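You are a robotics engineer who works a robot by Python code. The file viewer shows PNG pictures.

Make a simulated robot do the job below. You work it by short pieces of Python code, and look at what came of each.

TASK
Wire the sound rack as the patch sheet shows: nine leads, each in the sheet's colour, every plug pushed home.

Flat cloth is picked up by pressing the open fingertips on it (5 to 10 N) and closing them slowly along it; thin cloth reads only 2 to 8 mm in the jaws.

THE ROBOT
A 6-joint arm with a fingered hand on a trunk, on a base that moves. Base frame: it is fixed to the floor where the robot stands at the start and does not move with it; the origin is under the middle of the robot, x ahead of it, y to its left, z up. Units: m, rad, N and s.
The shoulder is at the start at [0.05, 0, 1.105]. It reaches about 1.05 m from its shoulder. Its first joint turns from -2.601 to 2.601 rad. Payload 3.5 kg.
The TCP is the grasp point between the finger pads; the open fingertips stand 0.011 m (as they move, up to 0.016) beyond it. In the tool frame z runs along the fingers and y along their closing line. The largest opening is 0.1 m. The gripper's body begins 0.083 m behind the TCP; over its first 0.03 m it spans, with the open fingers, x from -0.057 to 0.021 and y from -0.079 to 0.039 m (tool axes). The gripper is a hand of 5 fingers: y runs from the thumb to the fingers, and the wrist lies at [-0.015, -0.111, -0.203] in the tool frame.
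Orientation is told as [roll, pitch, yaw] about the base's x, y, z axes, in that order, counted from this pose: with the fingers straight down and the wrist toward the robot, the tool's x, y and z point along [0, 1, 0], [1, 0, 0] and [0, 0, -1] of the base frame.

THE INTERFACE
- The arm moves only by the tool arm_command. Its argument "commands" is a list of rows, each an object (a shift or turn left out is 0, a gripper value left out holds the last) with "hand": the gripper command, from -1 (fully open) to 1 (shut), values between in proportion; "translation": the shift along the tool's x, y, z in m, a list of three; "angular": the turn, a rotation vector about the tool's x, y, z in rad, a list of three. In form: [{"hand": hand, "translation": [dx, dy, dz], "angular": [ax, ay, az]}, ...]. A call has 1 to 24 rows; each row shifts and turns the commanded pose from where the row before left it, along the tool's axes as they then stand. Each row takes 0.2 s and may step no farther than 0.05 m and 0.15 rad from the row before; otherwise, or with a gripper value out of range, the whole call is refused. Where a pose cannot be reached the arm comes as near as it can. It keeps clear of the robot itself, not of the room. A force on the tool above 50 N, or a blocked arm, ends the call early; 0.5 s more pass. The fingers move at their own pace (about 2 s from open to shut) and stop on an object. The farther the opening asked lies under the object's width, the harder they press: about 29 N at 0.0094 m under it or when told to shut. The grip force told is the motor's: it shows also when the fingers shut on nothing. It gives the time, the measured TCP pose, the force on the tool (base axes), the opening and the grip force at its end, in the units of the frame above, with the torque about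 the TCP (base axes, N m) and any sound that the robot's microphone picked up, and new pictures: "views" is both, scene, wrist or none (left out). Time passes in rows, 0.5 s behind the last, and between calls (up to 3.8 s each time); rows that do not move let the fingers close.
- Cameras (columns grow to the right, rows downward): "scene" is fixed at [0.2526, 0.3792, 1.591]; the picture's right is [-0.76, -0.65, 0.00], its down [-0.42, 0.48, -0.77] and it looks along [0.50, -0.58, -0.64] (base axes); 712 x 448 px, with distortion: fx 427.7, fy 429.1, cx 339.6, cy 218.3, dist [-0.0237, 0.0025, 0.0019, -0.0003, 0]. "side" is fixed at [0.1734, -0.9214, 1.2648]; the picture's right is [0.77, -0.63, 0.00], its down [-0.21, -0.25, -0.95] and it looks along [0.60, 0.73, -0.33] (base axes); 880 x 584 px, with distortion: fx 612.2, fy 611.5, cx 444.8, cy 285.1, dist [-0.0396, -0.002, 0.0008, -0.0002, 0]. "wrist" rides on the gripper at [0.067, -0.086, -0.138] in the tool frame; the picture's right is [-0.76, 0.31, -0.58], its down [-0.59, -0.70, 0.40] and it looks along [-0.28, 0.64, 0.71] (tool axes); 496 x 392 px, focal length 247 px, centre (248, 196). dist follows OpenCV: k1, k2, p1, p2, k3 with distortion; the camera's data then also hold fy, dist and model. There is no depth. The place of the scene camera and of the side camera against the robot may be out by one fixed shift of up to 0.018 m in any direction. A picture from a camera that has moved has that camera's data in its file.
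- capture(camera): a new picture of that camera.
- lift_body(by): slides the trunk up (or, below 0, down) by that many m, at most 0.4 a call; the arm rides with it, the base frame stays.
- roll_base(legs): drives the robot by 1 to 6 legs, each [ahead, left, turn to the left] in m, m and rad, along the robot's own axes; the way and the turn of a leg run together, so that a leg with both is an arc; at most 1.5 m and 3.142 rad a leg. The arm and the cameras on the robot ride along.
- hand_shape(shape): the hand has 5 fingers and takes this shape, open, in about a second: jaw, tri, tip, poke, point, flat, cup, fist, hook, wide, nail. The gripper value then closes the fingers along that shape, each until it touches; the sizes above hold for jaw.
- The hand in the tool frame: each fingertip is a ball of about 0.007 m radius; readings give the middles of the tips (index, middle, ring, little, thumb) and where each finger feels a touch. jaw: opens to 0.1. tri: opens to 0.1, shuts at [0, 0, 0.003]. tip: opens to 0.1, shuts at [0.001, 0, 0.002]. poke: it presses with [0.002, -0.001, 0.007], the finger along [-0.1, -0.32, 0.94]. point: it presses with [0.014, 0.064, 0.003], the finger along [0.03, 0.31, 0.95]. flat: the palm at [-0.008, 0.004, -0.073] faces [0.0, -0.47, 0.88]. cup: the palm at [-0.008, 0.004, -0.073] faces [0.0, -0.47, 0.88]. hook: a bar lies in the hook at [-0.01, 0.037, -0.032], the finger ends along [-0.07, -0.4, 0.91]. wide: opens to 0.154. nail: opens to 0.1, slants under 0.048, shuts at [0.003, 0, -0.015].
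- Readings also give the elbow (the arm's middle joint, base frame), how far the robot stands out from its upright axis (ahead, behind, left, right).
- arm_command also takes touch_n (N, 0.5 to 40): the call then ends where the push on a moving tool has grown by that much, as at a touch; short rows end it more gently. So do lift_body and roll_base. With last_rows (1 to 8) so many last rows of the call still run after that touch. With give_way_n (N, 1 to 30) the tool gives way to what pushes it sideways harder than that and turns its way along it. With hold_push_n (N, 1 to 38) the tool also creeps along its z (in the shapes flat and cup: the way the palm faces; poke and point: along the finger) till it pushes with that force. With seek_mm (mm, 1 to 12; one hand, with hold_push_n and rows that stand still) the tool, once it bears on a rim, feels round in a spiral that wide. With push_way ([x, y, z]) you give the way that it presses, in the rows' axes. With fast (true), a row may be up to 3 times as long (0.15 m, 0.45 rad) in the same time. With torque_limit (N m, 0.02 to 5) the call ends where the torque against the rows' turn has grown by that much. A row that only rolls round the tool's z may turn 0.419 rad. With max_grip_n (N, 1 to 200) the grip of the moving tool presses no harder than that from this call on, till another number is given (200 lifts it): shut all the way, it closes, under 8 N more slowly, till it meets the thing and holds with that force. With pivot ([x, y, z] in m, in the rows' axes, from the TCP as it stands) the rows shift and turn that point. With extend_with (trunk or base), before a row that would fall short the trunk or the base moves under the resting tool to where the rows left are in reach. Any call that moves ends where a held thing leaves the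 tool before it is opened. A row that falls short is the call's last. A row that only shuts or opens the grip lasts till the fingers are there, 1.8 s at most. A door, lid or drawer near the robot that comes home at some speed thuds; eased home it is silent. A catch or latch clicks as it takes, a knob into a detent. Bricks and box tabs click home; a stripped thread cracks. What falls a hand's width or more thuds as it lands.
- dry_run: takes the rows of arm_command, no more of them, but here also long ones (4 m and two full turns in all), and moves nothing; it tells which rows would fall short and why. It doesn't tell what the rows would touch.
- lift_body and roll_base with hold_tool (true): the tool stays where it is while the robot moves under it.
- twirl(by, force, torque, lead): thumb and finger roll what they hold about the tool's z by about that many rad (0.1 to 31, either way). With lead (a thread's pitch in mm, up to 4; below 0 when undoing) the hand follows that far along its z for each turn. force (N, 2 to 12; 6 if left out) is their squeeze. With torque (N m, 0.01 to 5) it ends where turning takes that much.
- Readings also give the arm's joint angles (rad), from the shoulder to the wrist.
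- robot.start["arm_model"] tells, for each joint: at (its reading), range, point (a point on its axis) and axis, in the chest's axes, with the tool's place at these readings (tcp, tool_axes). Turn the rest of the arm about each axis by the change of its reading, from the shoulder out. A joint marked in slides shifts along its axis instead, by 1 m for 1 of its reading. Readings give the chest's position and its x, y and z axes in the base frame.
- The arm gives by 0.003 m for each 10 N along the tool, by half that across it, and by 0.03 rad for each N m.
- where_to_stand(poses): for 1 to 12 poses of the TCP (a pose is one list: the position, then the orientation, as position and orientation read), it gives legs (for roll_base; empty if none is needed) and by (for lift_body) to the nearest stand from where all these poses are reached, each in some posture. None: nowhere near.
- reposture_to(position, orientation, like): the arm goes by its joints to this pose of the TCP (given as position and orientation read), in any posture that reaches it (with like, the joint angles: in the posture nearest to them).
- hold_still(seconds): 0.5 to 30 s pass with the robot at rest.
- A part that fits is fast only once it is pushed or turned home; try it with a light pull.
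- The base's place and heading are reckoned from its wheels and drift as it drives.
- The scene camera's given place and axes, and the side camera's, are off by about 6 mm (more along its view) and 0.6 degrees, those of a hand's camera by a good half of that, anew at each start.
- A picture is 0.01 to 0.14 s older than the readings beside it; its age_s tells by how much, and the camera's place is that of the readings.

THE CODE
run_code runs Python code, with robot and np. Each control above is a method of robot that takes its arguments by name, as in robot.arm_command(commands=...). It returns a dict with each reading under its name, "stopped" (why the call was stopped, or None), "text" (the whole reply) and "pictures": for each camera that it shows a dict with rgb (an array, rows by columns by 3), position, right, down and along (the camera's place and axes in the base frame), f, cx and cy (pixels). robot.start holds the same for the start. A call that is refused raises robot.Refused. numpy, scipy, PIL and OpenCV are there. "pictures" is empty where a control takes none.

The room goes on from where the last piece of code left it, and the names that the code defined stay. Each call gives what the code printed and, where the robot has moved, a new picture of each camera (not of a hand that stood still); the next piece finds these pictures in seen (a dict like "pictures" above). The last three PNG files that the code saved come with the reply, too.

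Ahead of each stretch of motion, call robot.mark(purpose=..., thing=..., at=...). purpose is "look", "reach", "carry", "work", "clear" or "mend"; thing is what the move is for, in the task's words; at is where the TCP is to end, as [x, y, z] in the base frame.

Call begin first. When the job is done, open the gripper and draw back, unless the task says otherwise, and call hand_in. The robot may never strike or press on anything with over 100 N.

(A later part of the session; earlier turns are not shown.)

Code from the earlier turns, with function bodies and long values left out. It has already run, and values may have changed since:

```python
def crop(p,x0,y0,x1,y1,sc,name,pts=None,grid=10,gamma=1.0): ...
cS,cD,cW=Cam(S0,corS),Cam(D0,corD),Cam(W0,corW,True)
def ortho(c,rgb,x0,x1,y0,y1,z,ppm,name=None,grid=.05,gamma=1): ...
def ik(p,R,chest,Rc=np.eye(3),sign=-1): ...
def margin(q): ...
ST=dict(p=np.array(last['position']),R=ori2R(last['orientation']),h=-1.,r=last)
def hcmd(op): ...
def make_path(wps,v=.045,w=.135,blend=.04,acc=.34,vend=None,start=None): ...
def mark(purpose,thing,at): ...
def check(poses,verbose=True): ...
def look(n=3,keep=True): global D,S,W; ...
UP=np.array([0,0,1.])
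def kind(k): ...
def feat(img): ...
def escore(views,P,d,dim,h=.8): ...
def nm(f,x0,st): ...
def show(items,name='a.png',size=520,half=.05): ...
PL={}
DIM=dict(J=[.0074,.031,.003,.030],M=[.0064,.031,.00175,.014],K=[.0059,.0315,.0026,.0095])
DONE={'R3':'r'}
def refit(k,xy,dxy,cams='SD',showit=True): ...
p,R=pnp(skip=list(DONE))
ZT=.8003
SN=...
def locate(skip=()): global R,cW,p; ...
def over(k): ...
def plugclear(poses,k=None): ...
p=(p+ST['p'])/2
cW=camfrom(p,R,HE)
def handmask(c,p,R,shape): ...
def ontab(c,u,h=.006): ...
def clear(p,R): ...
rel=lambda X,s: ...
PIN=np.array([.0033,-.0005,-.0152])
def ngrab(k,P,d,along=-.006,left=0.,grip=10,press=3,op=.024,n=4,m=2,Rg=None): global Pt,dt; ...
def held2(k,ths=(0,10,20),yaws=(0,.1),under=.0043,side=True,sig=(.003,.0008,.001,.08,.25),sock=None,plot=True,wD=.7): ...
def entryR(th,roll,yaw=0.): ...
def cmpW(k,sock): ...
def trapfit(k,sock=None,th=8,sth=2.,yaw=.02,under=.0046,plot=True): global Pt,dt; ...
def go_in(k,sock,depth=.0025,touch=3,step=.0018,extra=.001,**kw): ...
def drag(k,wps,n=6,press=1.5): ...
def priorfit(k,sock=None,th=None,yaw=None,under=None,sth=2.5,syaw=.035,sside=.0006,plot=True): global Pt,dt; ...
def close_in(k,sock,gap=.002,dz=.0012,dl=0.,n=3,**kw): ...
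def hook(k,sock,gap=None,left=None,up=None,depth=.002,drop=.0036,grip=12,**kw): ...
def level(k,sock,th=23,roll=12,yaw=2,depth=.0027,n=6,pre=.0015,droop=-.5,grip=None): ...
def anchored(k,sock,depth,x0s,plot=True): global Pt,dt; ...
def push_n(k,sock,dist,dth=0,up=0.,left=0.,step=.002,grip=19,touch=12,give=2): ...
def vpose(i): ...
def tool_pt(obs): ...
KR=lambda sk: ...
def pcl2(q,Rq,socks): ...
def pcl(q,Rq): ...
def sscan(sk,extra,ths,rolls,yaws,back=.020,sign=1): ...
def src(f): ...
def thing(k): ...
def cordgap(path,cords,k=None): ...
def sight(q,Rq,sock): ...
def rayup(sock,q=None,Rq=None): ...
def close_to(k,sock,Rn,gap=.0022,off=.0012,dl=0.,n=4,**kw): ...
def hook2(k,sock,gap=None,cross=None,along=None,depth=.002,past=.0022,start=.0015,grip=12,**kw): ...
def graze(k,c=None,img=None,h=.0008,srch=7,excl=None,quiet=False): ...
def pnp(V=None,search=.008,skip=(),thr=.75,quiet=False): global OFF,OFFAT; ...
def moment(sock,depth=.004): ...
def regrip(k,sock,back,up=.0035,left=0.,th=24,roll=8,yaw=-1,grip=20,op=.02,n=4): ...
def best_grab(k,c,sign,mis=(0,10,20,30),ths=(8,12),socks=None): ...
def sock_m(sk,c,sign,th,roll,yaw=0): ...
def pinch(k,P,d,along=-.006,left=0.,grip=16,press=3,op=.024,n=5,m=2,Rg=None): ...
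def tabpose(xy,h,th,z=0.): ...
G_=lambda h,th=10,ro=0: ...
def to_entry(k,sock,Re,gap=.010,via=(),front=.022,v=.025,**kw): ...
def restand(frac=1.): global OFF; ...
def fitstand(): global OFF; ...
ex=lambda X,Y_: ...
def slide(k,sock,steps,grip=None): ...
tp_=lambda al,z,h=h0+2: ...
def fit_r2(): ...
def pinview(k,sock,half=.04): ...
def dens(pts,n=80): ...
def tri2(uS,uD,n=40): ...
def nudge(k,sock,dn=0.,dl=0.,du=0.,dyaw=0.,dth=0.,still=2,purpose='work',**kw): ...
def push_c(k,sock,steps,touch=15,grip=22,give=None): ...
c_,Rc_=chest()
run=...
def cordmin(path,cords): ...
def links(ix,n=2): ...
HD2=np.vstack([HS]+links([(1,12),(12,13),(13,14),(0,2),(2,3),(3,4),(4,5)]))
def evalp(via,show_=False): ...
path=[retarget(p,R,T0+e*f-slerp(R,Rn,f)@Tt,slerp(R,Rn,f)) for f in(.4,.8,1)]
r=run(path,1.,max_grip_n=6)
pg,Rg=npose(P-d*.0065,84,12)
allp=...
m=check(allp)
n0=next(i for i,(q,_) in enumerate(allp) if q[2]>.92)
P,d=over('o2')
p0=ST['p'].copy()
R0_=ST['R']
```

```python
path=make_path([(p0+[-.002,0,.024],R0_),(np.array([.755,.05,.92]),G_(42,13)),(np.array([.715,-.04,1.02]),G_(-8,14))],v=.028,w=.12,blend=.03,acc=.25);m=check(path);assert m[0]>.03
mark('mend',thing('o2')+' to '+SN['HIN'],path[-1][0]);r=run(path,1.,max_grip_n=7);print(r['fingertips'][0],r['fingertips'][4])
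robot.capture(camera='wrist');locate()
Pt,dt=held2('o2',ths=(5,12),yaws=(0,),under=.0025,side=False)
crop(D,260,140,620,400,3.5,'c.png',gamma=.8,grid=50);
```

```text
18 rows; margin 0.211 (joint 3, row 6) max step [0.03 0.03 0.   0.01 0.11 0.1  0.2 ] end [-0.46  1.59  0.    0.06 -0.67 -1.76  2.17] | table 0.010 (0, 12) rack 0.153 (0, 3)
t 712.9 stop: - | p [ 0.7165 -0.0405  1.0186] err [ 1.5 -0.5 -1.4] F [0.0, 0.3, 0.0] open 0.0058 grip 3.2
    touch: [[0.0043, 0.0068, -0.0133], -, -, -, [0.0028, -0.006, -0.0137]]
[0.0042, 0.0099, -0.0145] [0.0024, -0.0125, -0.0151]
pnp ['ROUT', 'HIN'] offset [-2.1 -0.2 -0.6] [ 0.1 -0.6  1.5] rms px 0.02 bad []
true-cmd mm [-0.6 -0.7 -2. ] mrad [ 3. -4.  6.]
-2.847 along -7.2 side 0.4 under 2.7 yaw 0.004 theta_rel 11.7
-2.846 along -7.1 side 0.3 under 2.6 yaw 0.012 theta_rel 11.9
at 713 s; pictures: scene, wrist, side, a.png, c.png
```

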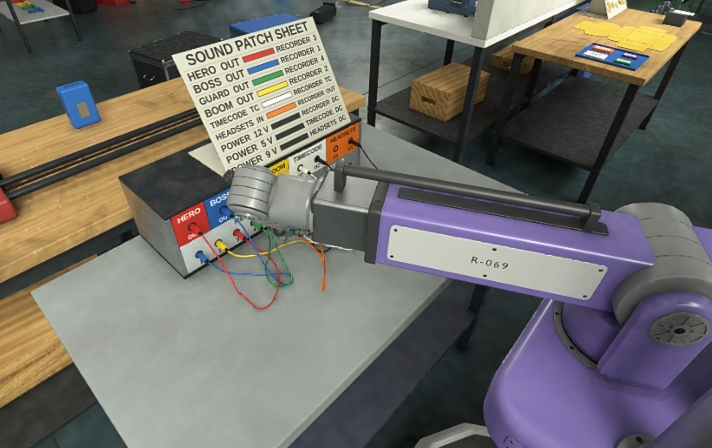

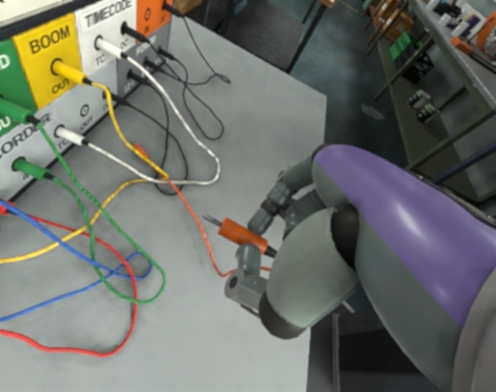

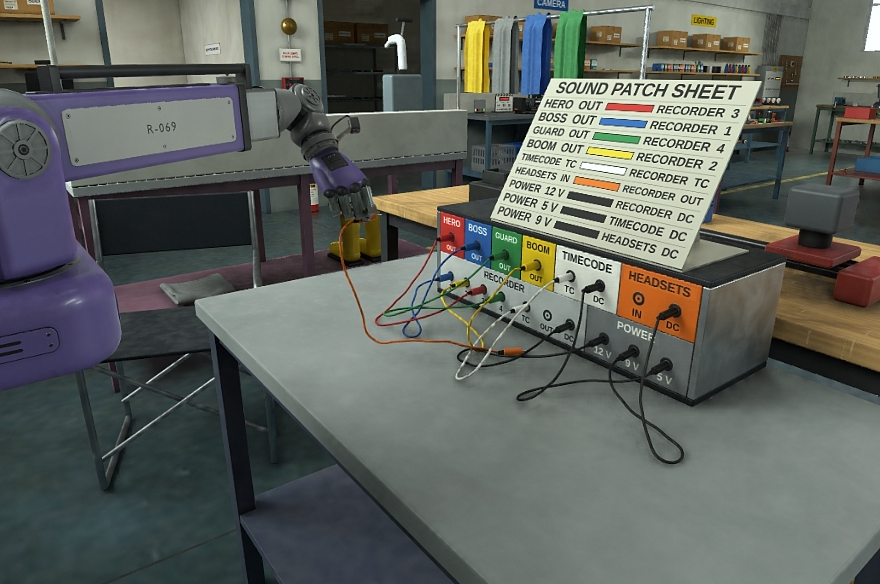

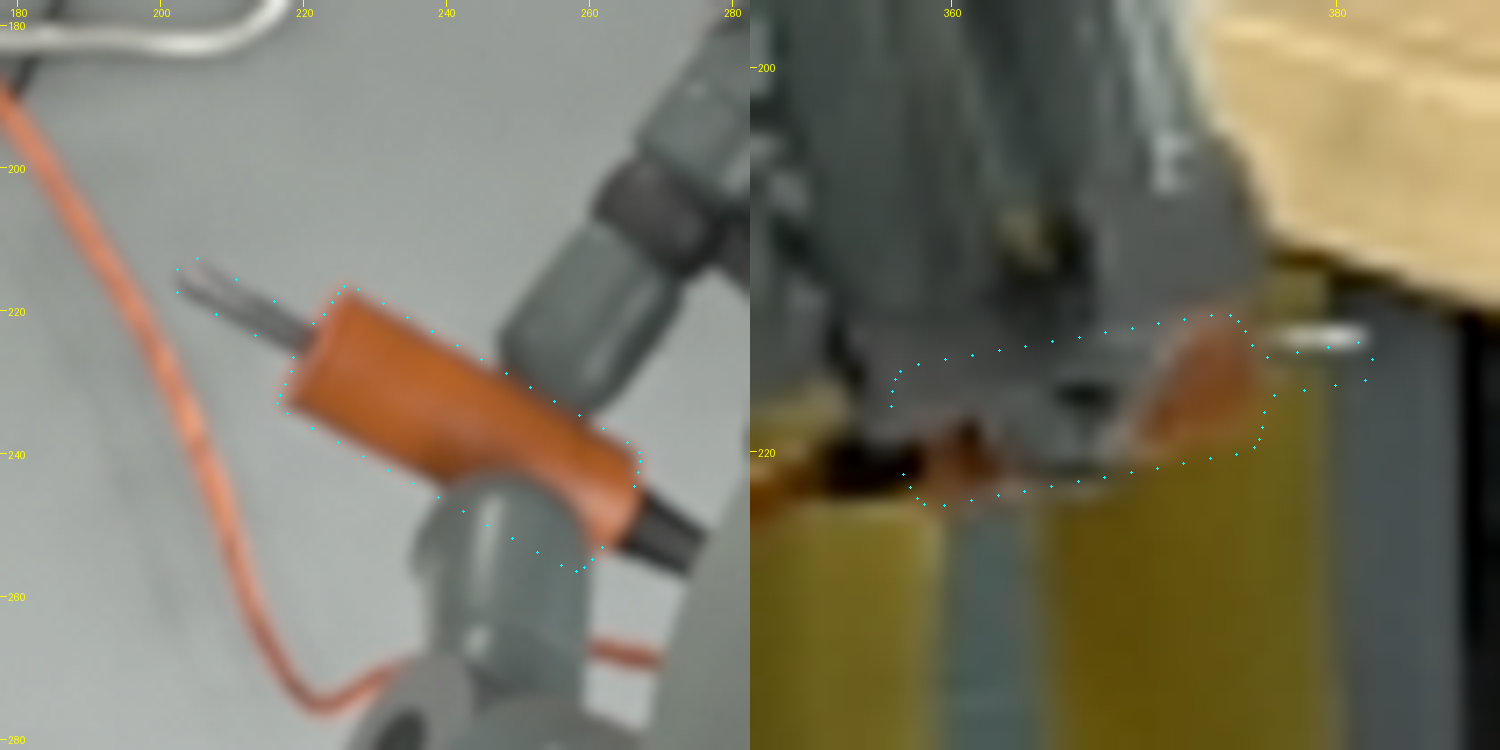

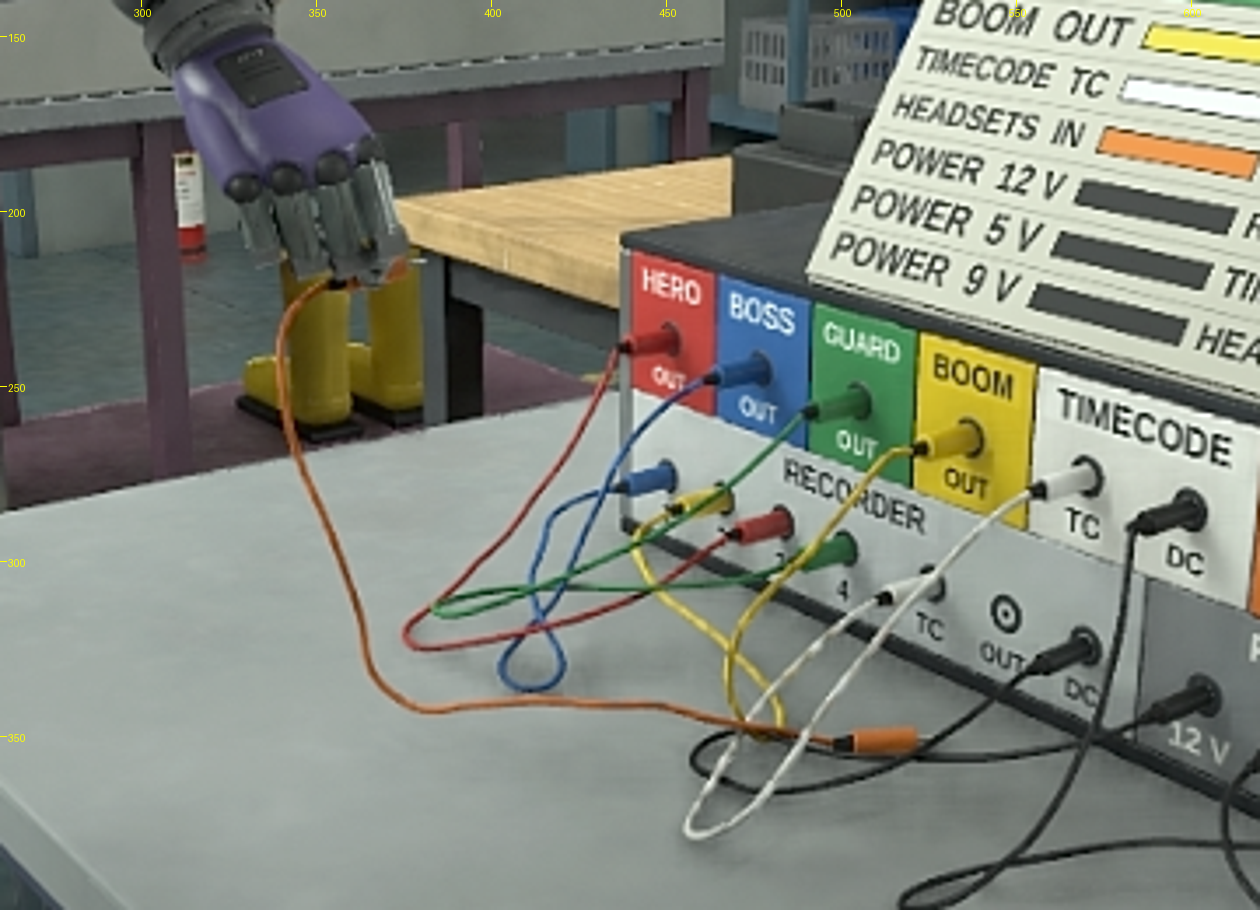

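```python
path=make_path([(np.array([.695,-.16,1.14]),G_(-14,15)),(np.array([.68,-.25,1.225]),G_(-12,16))],v=.024,w=.12,blend=.04,acc=.25);m=check(path);assert m[0]>.03
mark('mend',thing('o2')+' to '+SN['HIN'],path[-1][0]);r=run(path,1.);print(r['fingertips'][0],r['fingertips'][4])
robot.capture(camera='wrist');locate()
Pt,dt=held2('o2',ths=(0,12),yaws=(0,),under=.003)
crop(D,300,60,660,440,2.6,'c.png',gamma=.8,grid=50);
```

```text
16 rows; margin 0.105 (joint 3, row 12) max step [0.03 0.03 0.   0.01 0.01 0.02 0.05] end [-0.08  2.01  0.    0.02 -0.73 -1.86  1.67] | table 0.234 (0, 12) rack 0.256 (0, 1)
t 716.8 stop: stopped in row 16: the held thing left the tool; the commanded pose is now  | p [ 0.6799 -0.2474  1.2203] err [-0.1  2.6 -4.7] F [0.8, 0.1, 0.8] open 0.0001 grip 0.0
    heard: thud
[0.0047, 0.0063, -0.0158] [0.003, -0.0075, -0.015]
pnp ['HIN'] offset [0.2 0.1 0. ] [ 0.1  0.1 -0.1] rms px 0.01 bad []
true-cmd mm [0.2 0.1 0. ] mrad [ 0. -0.  0.]
-2.091 along -8.9 side 0.3 under 1.9 yaw 0.036 theta_rel 9.0
-2.085 along -8.8 side 0.3 under 1.8 yaw 0.062 theta_rel 8.1
at 717 s; pictures: scene, wrist, side, a.png, c.png
```

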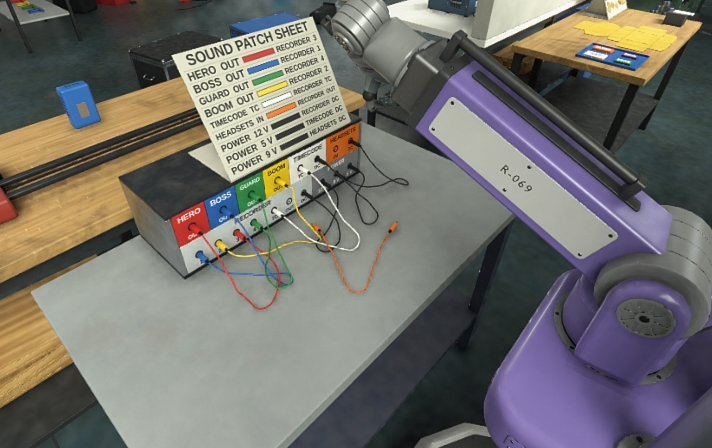

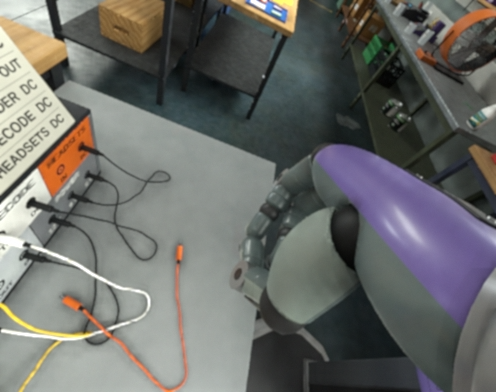

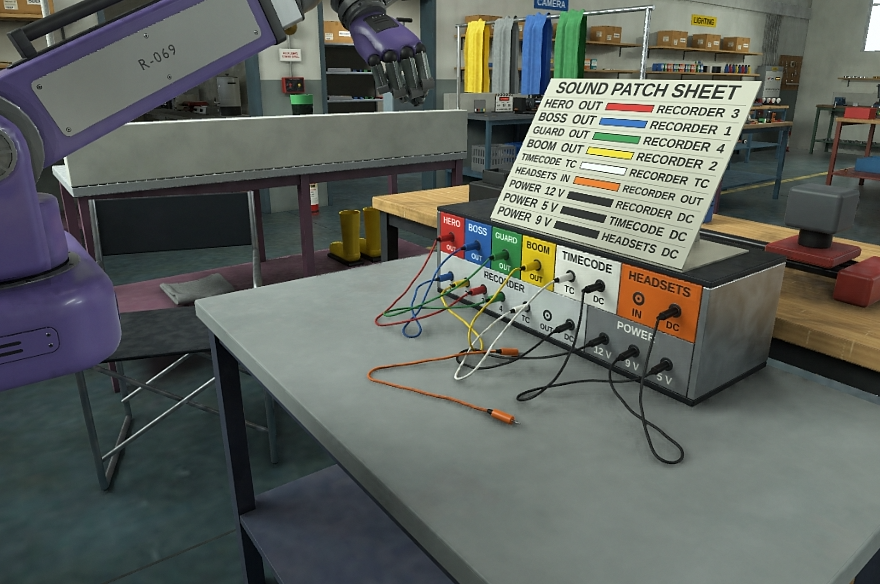

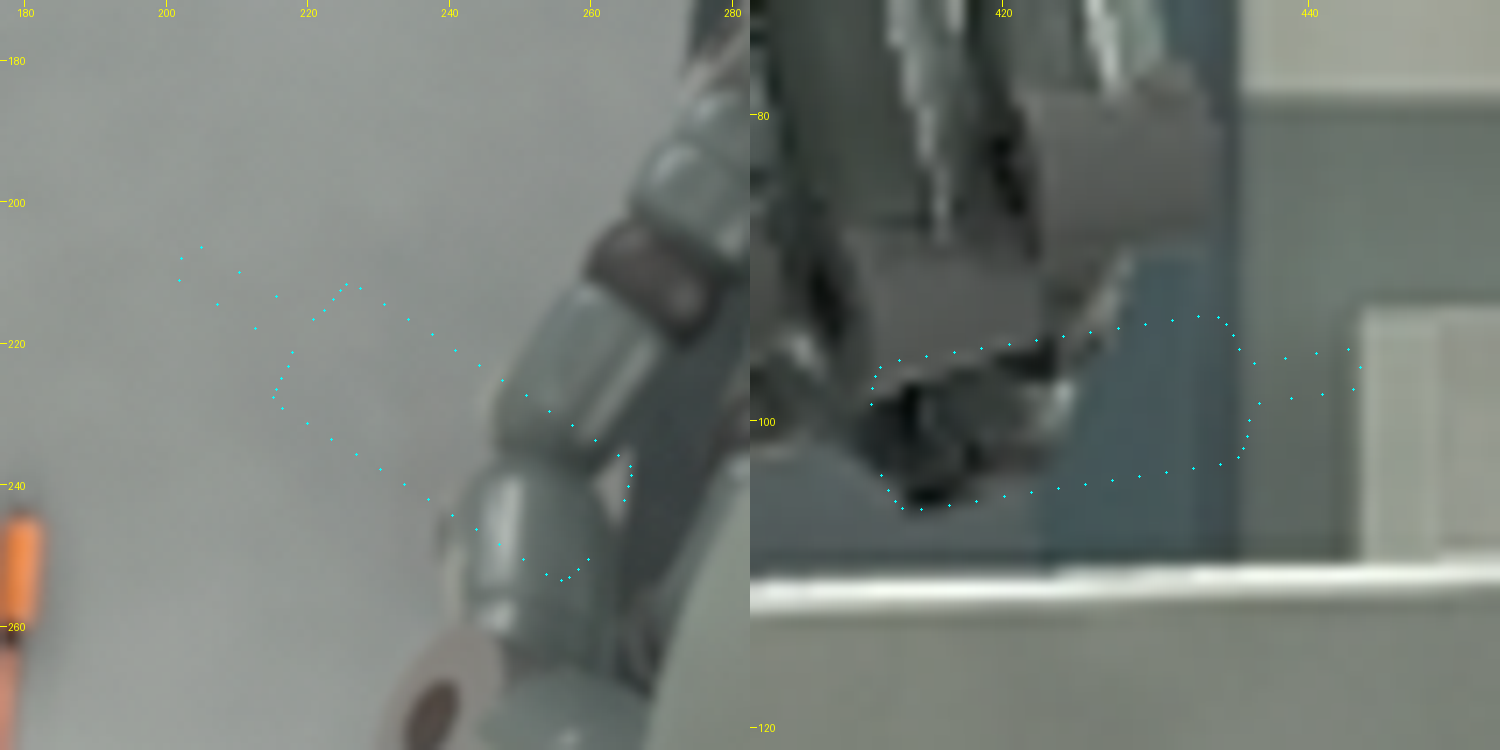

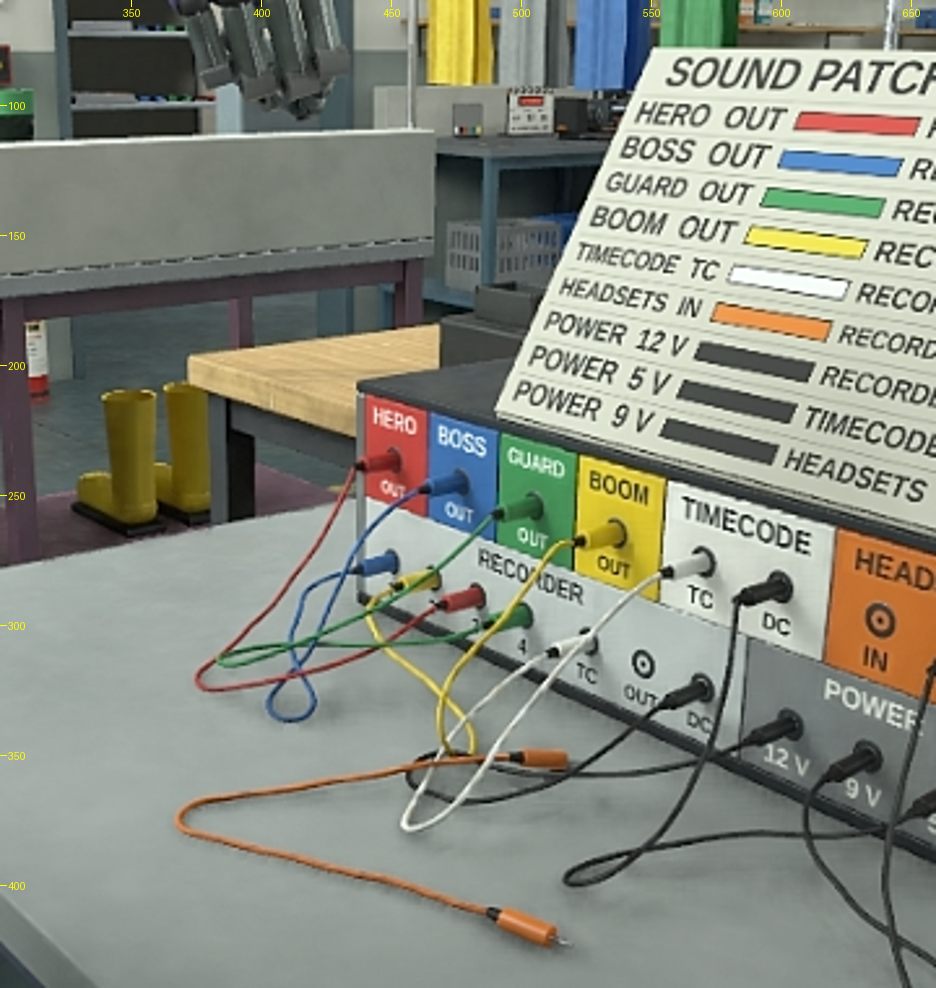

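```python
a=ontab(cD,(519,352));b=ontab(cD,(502,351));print(a,b)
it=refit('o1',(a+b)/2,a-b,'SDW')
a=ontab(cD,(512,420));b=ontab(cD,(494,412));it+=refit('o2',(a+b)/2,a-b,'SDW');show(it,size=400)
for k in('o1','o2'): print(k,np.degrees(np.arctan2(PL[k][1][1],PL[k][1][0])))
crop(S,270,165,400,300,7.5,'b.png',gamma=.8);crop(W,0,180,200,392,5,'c.png',gamma=.8,grid=20);
```

```text
[ 0.8848 -0.2616  0.8063] [ 0.8646 -0.2398  0.8063]
o1 [ 0.8679 -0.2535  0.8067] [ 0.9633 -0.2686  0.    ]
o2 [ 0.7109 -0.3963  0.8067] [ 0.1711 -0.9853  0.    ]
o1 -15.579465021456398
o2 -80.14708129561511
at 717 s; pictures: a.png, b.png, c.png
```

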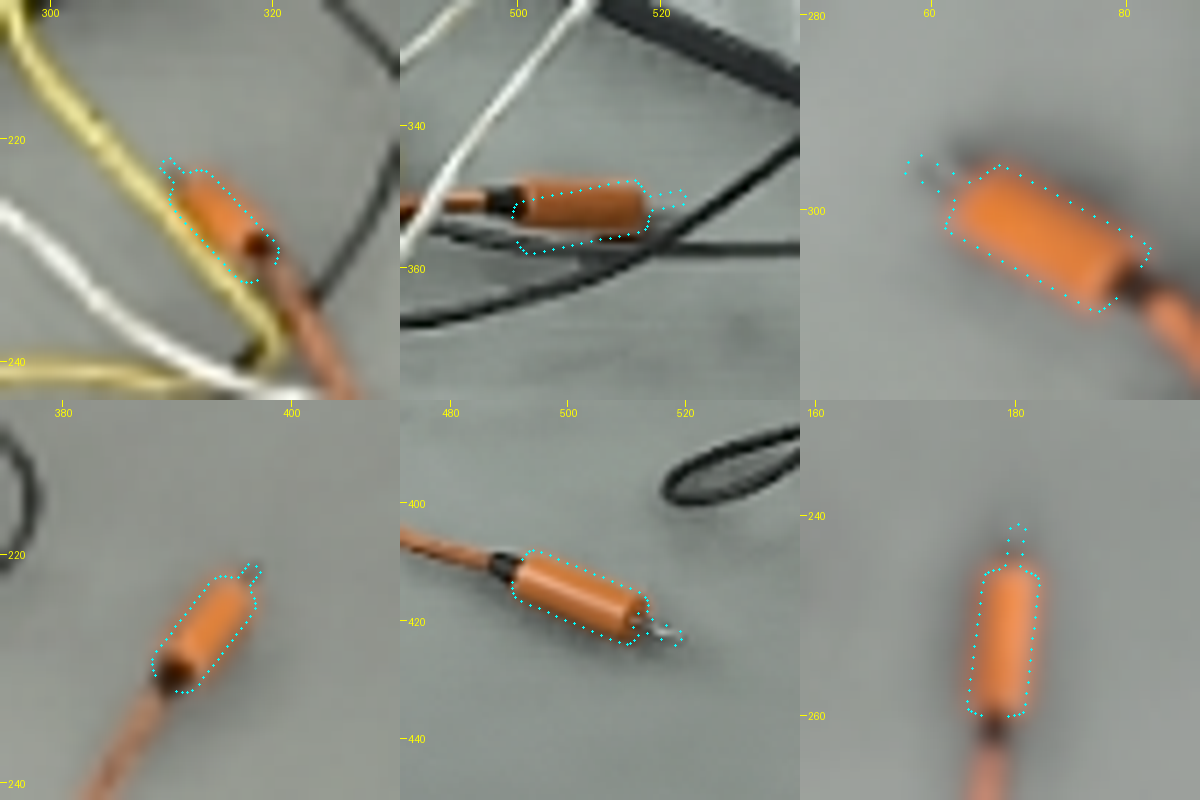

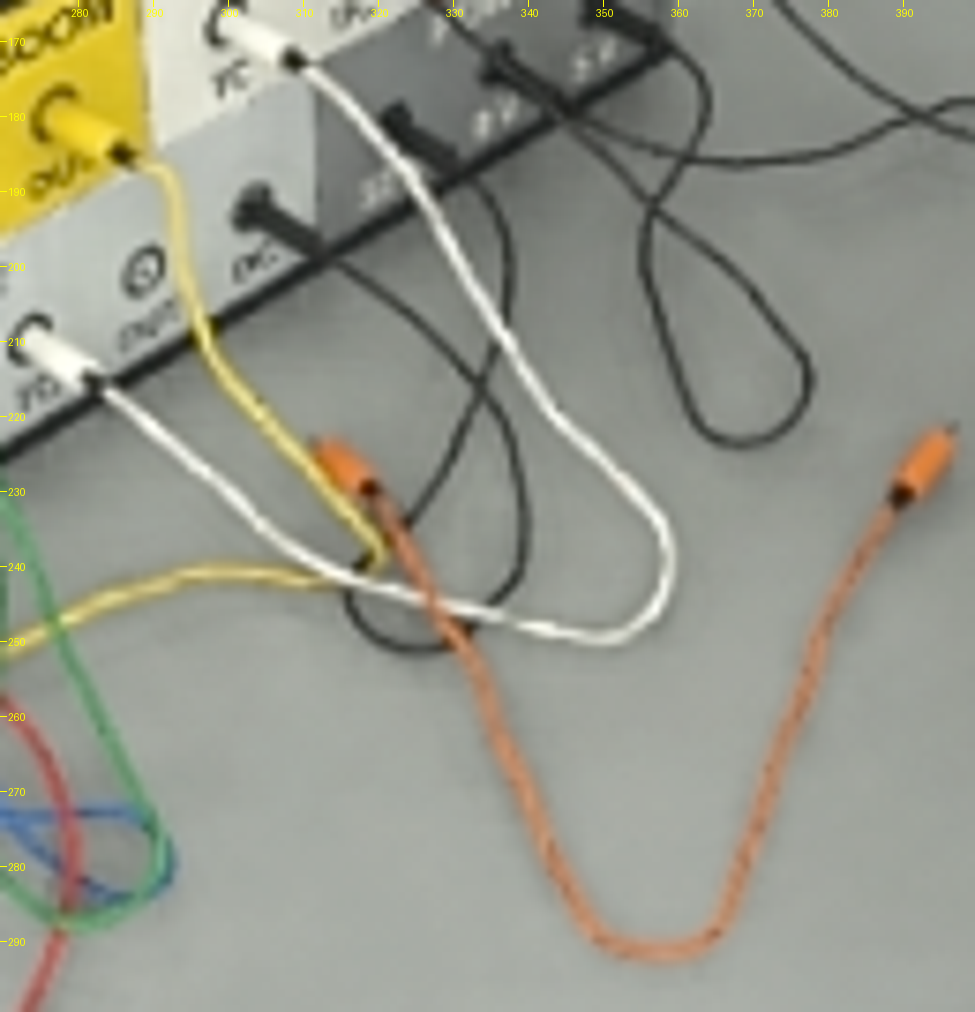

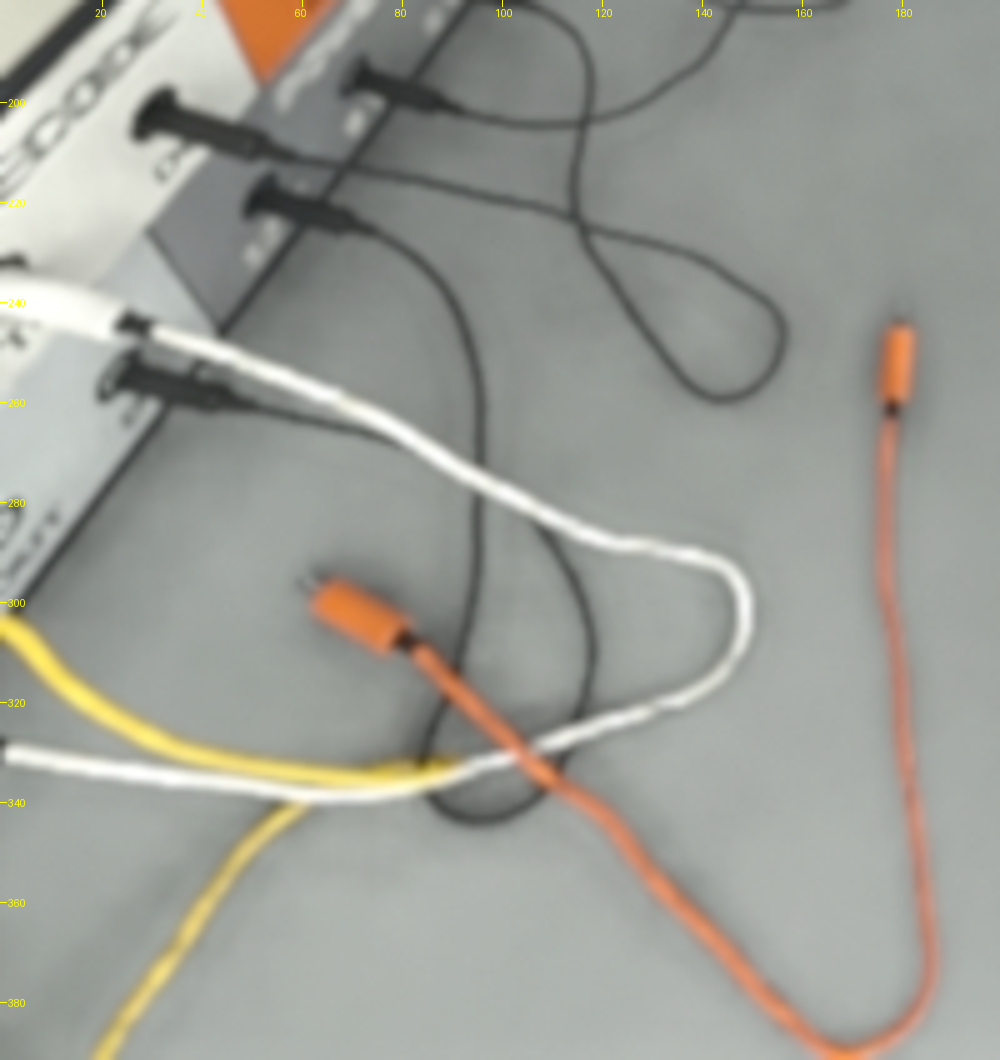

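```python
crop(D,440,260,620,395,7,'a.png',gamma=.8);
ortho(cS,S['rgb'],.58,1.0,-.48,-.05,ZT+.003,2400,'b.png');
```

```text
at 717 s; pictures: a.png, b.png
```

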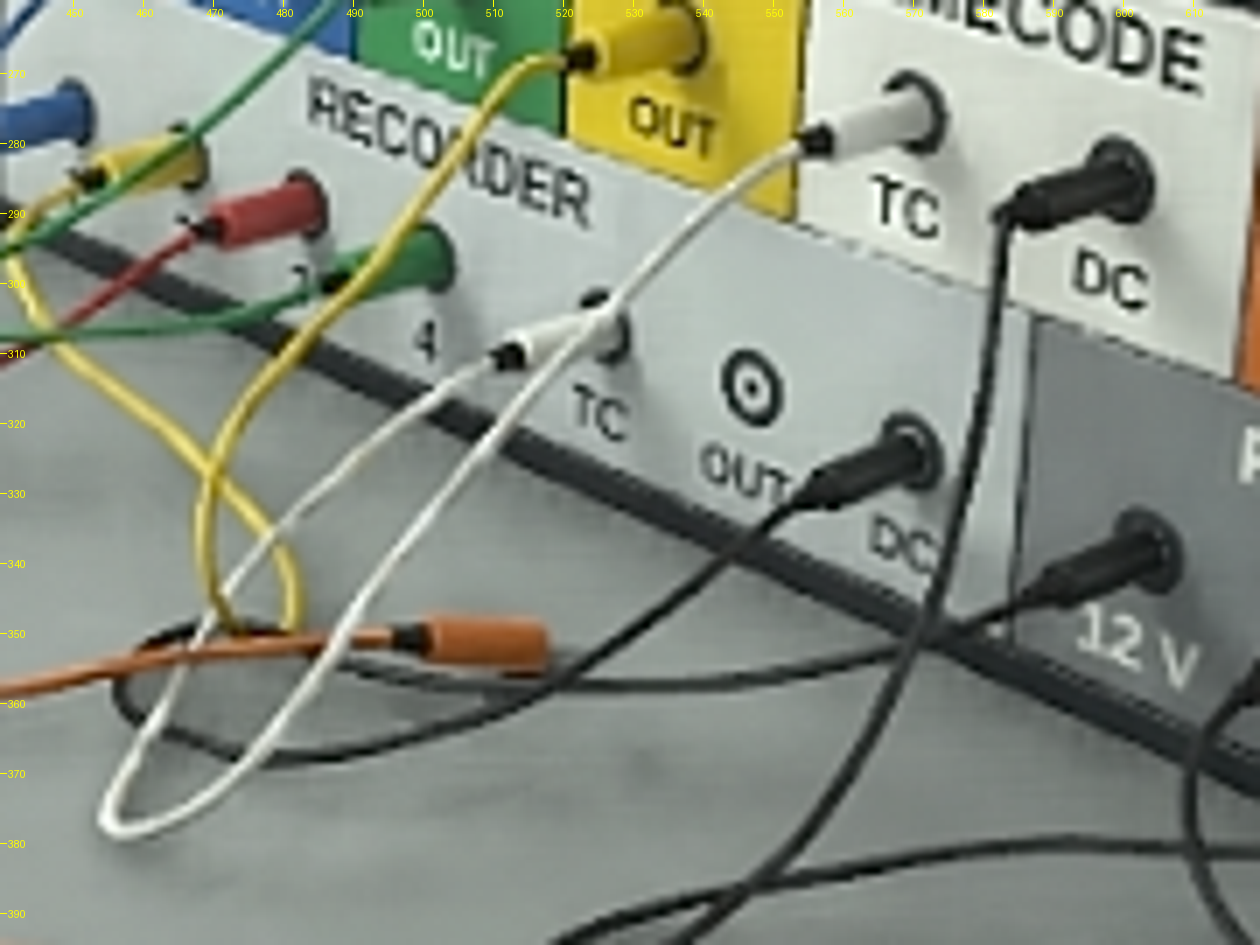

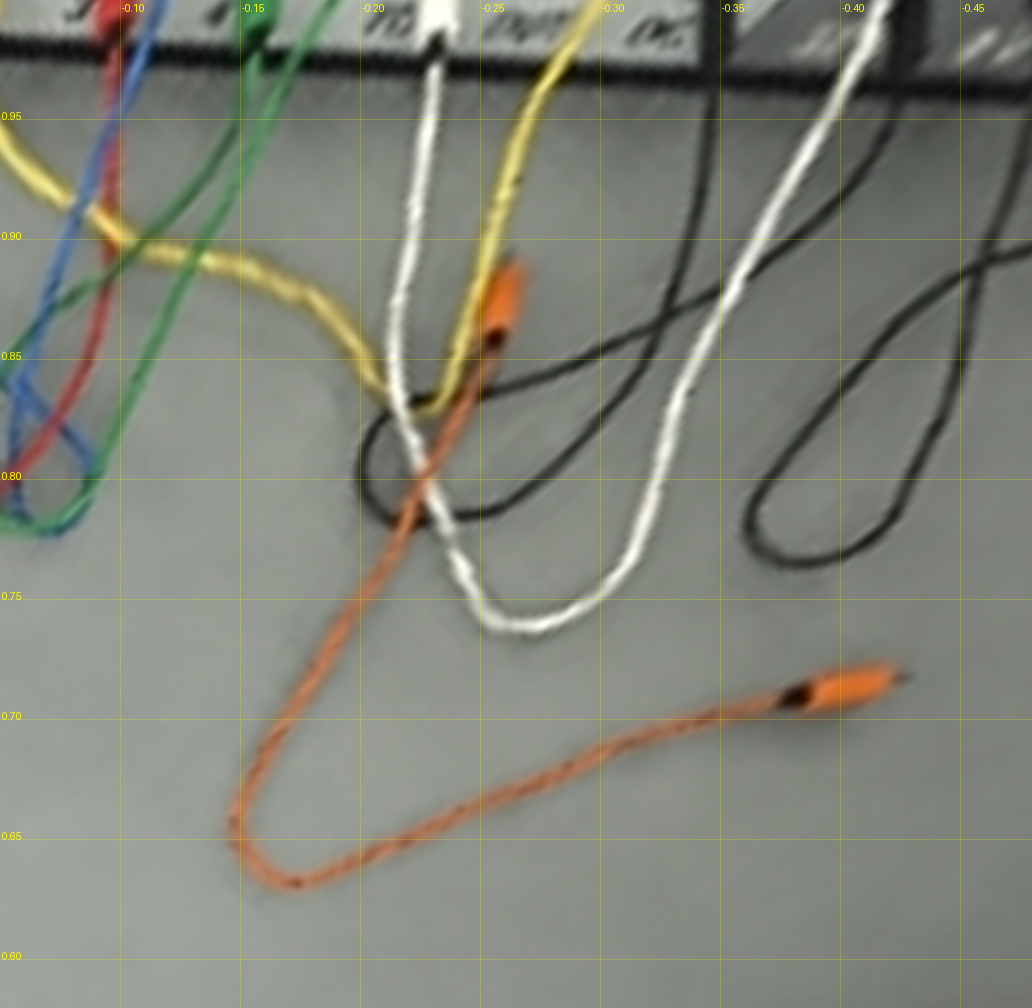

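```python
def fit_free(k,P0,d0,cams='SDW',tied=True):
    dm=DIM[kind(k)];vs=[]
    if 'S' in cams: vs.append((cS,feat(S['f32']),.7))
    if 'D' in cams: vs.append((cD,feat(D['f32']),1))
    if 'W' in cams: vs.append((cW,feat(W['f32']),1,handmask(cW,p,R,W['rgb'].shape)))
    def un(x):
        d=np.array([np.cos(x[3])*np.cos(x[4]),np.sin(x[3])*np.cos(x[4]),np.sin(x[4])]);return x[:3].copy(),d
    def f(x,h):
        P,d=un(x);low=min(P[2]+d[2]*dm[1]/2-dm[0]*np.cos(x[4]),P[2]+d[2]*(dm[1]/2+dm[3])-dm[2])-ZT
        return -escore(vs,P,d,dm,h)+(.012*(low/.0004)**2 if tied else 0)
    x=np.r_[P0,np.arctan2(d0[1],d0[0]),np.arcsin(d0[2])]
    for h in(1.4,.8): o=nm(lambda x:f(x,h),x,[.001,.001,.001,.04,.04]);x=o.x
    P,d=un(x);print(round(o.fun,3),P,'heading %.1f pitch %.1f'%tuple(np.degrees(x[3:])));return P,d
d0=np.array([.95,-.27,-.2]);d0/=np.linalg.norm(d0)
P,d=fit_free('o1',np.array([.868,-.2535,.81]),d0);PL['o1']=(P,d)
show([(c,im['rgb'],P,d,DIM['M']) for c,im in((cS,S),(cD,D),(cW,W))],size=480,half=.04)
yel=tri2([(287,186),(291,189),(293,200),(298,213),(307,223),(317,234),(320,239)],[(520,268),(514,270),(504,283),(492,298),(480,311),(471,322),(468,335),(471,348)],16)
wh1=tri2([(310,174),(318,181),(325,190),(334,205),(343,219),(355,230),(358,238)],[(554,280),(545,286),(528,303),(511,321),(495,342),(480,364),(470,374),(458,379)],14)
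wh2=tri2([(283,216),(295,226),(305,235),(316,241),(335,246),(350,249)],[(510,311),(495,322),(477,337),(468,349),(461,366),(455,376)],10)
rdc=tri2([(314,199),(326,208),(336,218),(339,230),(338,241)],[(553,332),(535,345),(517,358),(498,365),(480,368),(465,365)],10)
p12=tri2([(332,189),(337,196),(337,207),(332,219),(324,234),(316,243)],[(586,344),(570,352),(545,357),(515,357),(490,354),(475,349),(465,349)],12)
for n_,a_ in(('yel',yel),('wh1',wh1),('wh2',wh2),('rdc',rdc),('p12',p12)): print(n_,a_[::2].round(3).tolist())
CO2={'yel':dens(yel[:,:3]),'wh1':dens(wh1[:,:3]),'wh2':dens(wh2[:,:3]),'rdc':dens(rdc[:,:3]),'p12':dens(p12[:,:3])}
```

```text
-10.258 [ 0.8676 -0.2531  0.8098] heading -17.7 pitch -15.4
yel [[0.927, -0.215, 0.941, 0.0], [0.908, -0.211, 0.932, 0.0], [0.896, -0.205, 0.914, 0.0], [0.882, -0.201, 0.898, 0.0], [0.865, -0.199, 0.885, 0.0], [0.846, -0.2, 0.873, 0.0], [0.828, -0.201, 0.862, 0.0], [0.814, -0.207, 0.843, 0.0]]
wh1 [[0.923, -0.296, 0.939, 0.0], [0.89, -0.296, 0.927, 0.0], [0.862, -0.293, 0.909, 0.0], [0.836, -0.289, 0.889, 0.001], [0.81, -0.287, 0.867, 0.0], [0.784, -0.29, 0.848, 0.0], [0.757, -0.292, 0.83, 0.0]]
wh2 [[0.929, -0.193, 0.852, 0.001], [0.883, -0.196, 0.839, 0.0], [0.839, -0.2, 0.825, 0.0], [0.8, -0.218, 0.815, 0.0], [0.764, -0.243, 0.806, 0.0]]
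rdc [[0.921, -0.305, 0.849, 0.001], [0.887, -0.307, 0.842, 0.0], [0.854, -0.305, 0.832, 0.0], [0.824, -0.295, 0.82, 0.0], [0.8, -0.271, 0.808, 0.0]]
p12 [[0.915, -0.374, 0.85, 0.0], [0.882, -0.359, 0.84, 0.0], [0.86, -0.329, 0.829, 0.0], [0.846, -0.295, 0.821, 0.0], [0.834, -0.26, 0.815, 0.0], [0.824, -0.223, 0.814, 0.0]]
at 717 s; pictures: a.png
```

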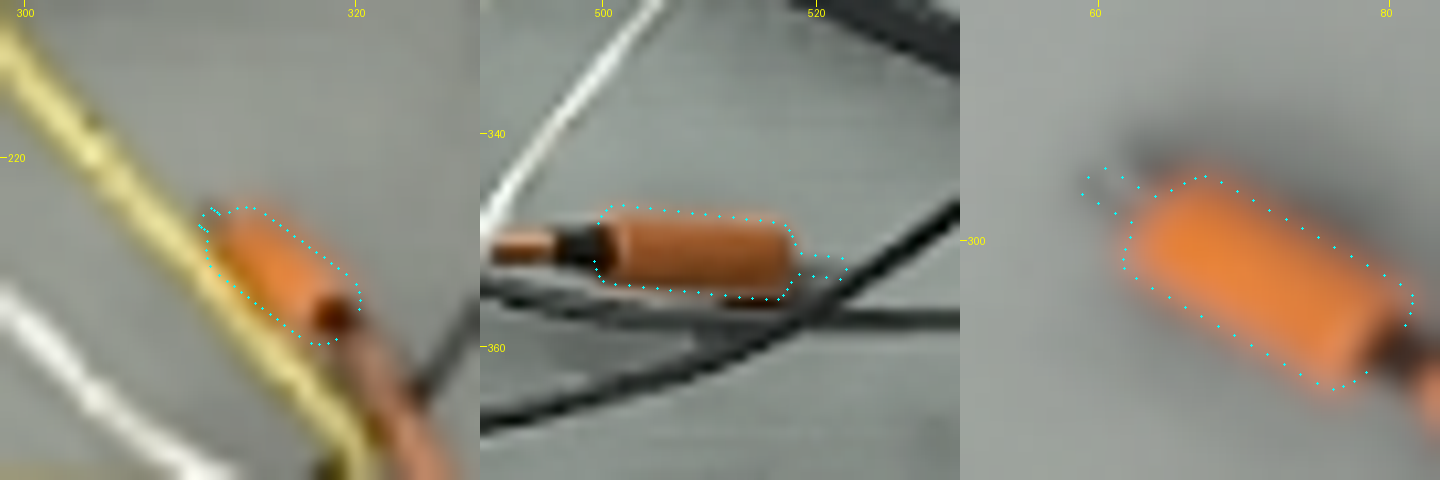

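```python
def gpose(P,d,h,th,ro=0,along=-.007,dz=-.001):
    Rg=G_(h,th,ro);c=P+d*along+[0,0,dz];return c-Rg@PIN,Rg
for h in(-18,-10,-3,5):
    for th in(8,12,16):
        pg,Rg=gpose(P,d,h,th);g=pcl2(pg,Rg,DONE);cl=clear(pg,Rg)
        print(h,th,'margin %.2f'%margin(ik(pg,Rg,c_,Rc_,-1))[0],'rack %.0f'%(cl[1].min()*1e3),'table %.0f'%(cl[0][2:].min()*1e3),'plug %.0f %s/%d'%(g[0]*1e3,g[1],g[2]),'lens',rel(pg+Rg@np.array([.067,-.086,-.138]),'ROUT'))
pg,Rg=gpose(P,d,-12,12);cordgap([(pg,Rg)],CO2)
```

```text
-18 8 margin 0.53 rack 20 table 6 plug 19 BOOM/16 lens [38.3 64.8 89.1]
-18 12 margin 0.58 rack 29 table 6 plug 24 BOOM/16 lens [47.1 67.2 92. ]
-18 16 margin 0.59 rack 39 table 5 plug 27 GUARD/16 lens [56.2 69.7 94.2]
-10 8 margin 0.60 rack 31 table 6 plug 20 GUARD/16 lens [48.7 73.4 89.1]
-10 12 margin 0.59 rack 41 table 6 plug 23 GUARD/16 lens [57.8 74.6 92. ]
-10 16 margin 0.58 rack 51 table 5 plug 27 GUARD/16 lens [67.1 75.8 94.2]
-3 8 margin 0.59 rack 42 table 6 plug 17 GUARD/16 lens [58.7 79.8 89.1]
-3 12 margin 0.58 rack 52 table 6 plug 24 GUARD/16 lens [67.9 79.8 92. ]
-3 16 margin 0.57 rack 62 table 5 plug 32 GUARD/16 lens [77.3 79.9 94.2]
5 8 margin 0.59 rack 56 table 6 plug 22 GUARD/16 lens [71.  85.4 89.1]
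5 12 margin 0.57 rack 66 table 6 plug 31 GUARD/16 lens [80.1 84.2 92. ]
5 16 margin 0.56 rack 76 table 5 plug 41 GUARD/16 lens [89.4 83.  94.2]
[ 0.861 -0.251  0.795]  yel   -1 s14 t[ -6. -12. -12.]  wh1    3 s 9 t[-3. 12. -9.]  wh2    4 s13 t[ -3. -10.  14.]  rdc    2 s 3 t[ 2. 13.  0.]  p12   -2 s 3 t[-2.  3.  8.]
at 717 s; pictures: none, as the robot has not moved
```

```python
pg,Rg=gpose(P,d,-15,11);hov=pg+[0,0,.014]
def evalq(via,start):
    path=make_path(via+[(hov,Rg)],v=.004,w=.02,blend=.012,acc=1.,start=start);res={}
    for q,Rq in path:
        for n_,sg in(('yel',1),('wh1',-1)):
            if n_ in res: continue
            L=CO2[n_];C=HD2[:,:3]@Rq.T+q;Dd=np.linalg.norm(C[:,None]-L[None],axis=2)-HD2[:,3:4]-.002
            if Dd.min()<0.001:
                i,j=np.unravel_index(Dd.argmin(),Dd.shape);nn=L[j]-C[i];nn/=np.linalg.norm(nn);res[n_]=(round(float(nn[1]*sg),2),int(i),q.round(3))
    return res
best=[]
for x0 in(.83,.845,.86):
  for y0 in(-.25,-.245,-.24,-.235):
    for hh in(-10,-18,-26):
        st=(np.array([x0-.015,y0,.93]),G_(hh,13));via=[(np.array([x0,y0,.875]),G_(hh,13)),(np.array([(x0+hov[0])/2,y0*.7+hov[1]*.3,.845]),G_(hh*.6-6,12))]
        res=evalq(via,st);best.append((min([v[0] for v in res.values()]+[1]),x0,y0,hh,res))
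best.sort(key=lambda b:-b[0])
for b in best[:6]: print(b)
```

```text
(0.86, 0.845, -0.24, -26, {'yel': (0.86, 12, array([ 0.847, -0.241,  0.866])), 'wh1': (0.93, 3, array([ 0.85 , -0.242,  0.854]))})
(0.81, 0.83, -0.24, -18, {'yel': (0.81, 12, array([ 0.838, -0.242,  0.859])), 'wh1': (0.82, 3, array([ 0.842, -0.243,  0.852]))})
(0.77, 0.86, -0.245, -26, {'yel': (0.82, 29, array([ 0.86 , -0.246,  0.864])), 'wh1': (0.77, 3, array([ 0.86 , -0.246,  0.864]))})
(0.76, 0.83, -0.24, -26, {'yel': (0.76, 12, array([ 0.836, -0.241,  0.862])), 'wh1': (0.77, 3, array([ 0.842, -0.243,  0.852]))})
(0.76, 0.86, -0.25, -18, {'wh1': (0.76, 36, array([ 0.86 , -0.25 ,  0.872])), 'yel': (0.76, 30, array([ 0.86 , -0.25 ,  0.853]))})
(0.75, 0.845, -0.24, -18, {'yel': (0.75, 12, array([ 0.847, -0.241,  0.866])), 'wh1': (0.85, 3, array([ 0.849, -0.242,  0.858]))})
at 717 s; pictures: none, as the robot has not moved
```

```python
path=make_path([(np.array([.82,-.24,.96]),G_(-25,13)),(np.array([.845,-.24,.875]),G_(-25,13))],v=.04,w=.12,blend=.03,acc=.25,vend=None)
wp=[(np.array([.815,-.24,.975]),G_(-25,13)),(np.array([.835,-.24,.915]),G_(-25,13))]
A_=make_path(wp+[(np.array([.845,-.24,.875]),G_(-25,13)),(np.array([.853,-.2435,.845]),G_(-21,12)),(hov,Rg)],v=.035,w=.1,blend=.02,acc=.13)
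m=check(A_);plugclear(A_);print([round(q[2],3) for q,_ in A_]);assert m[0]>.03
hands=[hcmd(.012) if q[2]>.85 else hcmd(.024) for q,_ in A_]
mark('mend',thing('o1'),A_[-1][0]);r=run(A_,hands,max_grip_n=12)
robot.capture(camera='wrist');locate()
P2,d2=fit_free('o1',P,d,'DW');tp=np.array(r['fingertips'])@R.T+p
show([(c,im['rgb'],P2,d2,DIM['M'],tp[[0,4]]) for c,im in((cW,W),(cD,D))],size=750,half=.04)
pin=p+R@PIN;hd=d2*[1,1,0];hd/=np.linalg.norm(hd);print('plug from pinch along/left/up',(np.array([(P2-pin)@hd,(P2-pin)@np.cross(UP,hd),(P2-pin)[2]])*1e3).round(1))
```

```text
20 rows; margin 0.113 (joint 3, row 0) max step [0.01 0.06 0.   0.02 0.01 0.05 0.06] end [-0.05  1.28  0.    0.21 -0.68 -1.38  2.11] | table 0.020 (19, 12) rack 0.031 (19, 16)
gap to seated plugs 0.028, pin to rack 9.000
[np.float64(1.216), np.float64(1.209), np.float64(1.197), np.float64(1.181), np.float64(1.162), np.float64(1.139), np.float64(1.111), np.float64(1.082), np.float64(1.052), np.float64(1.022), np.float64(0.992), np.float64(0.961), np.float64(0.929), np.float64(0.899), np.float64(0.873), np.float64(0.852), np.float64(0.835), np.float64(0.822), np.float64(0.813), np.float64(0.809)]
t 722.1 stop: - | p [ 0.8602 -0.2483  0.8077] err [-0.6  3.1 -1.4] F [0.8, 0.3, -1.1] open 0.0229 grip 0.2
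pnp ['ROUT'] offset [ 0.6 -0.8  0.8] [0.1 0.1 0.2] rms px 0.01 bad []
true-cmd mm [ 0.1  2.3 -0.6] mrad [-0. -2. -0.]
-5.162 [ 0.8671 -0.2523  0.8105] heading -21.8 pitch -18.0
plug from pinch along/left/up [  6.8  -1.1 -13.5]
at 722 s; pictures: scene, wrist, side, a.png
```

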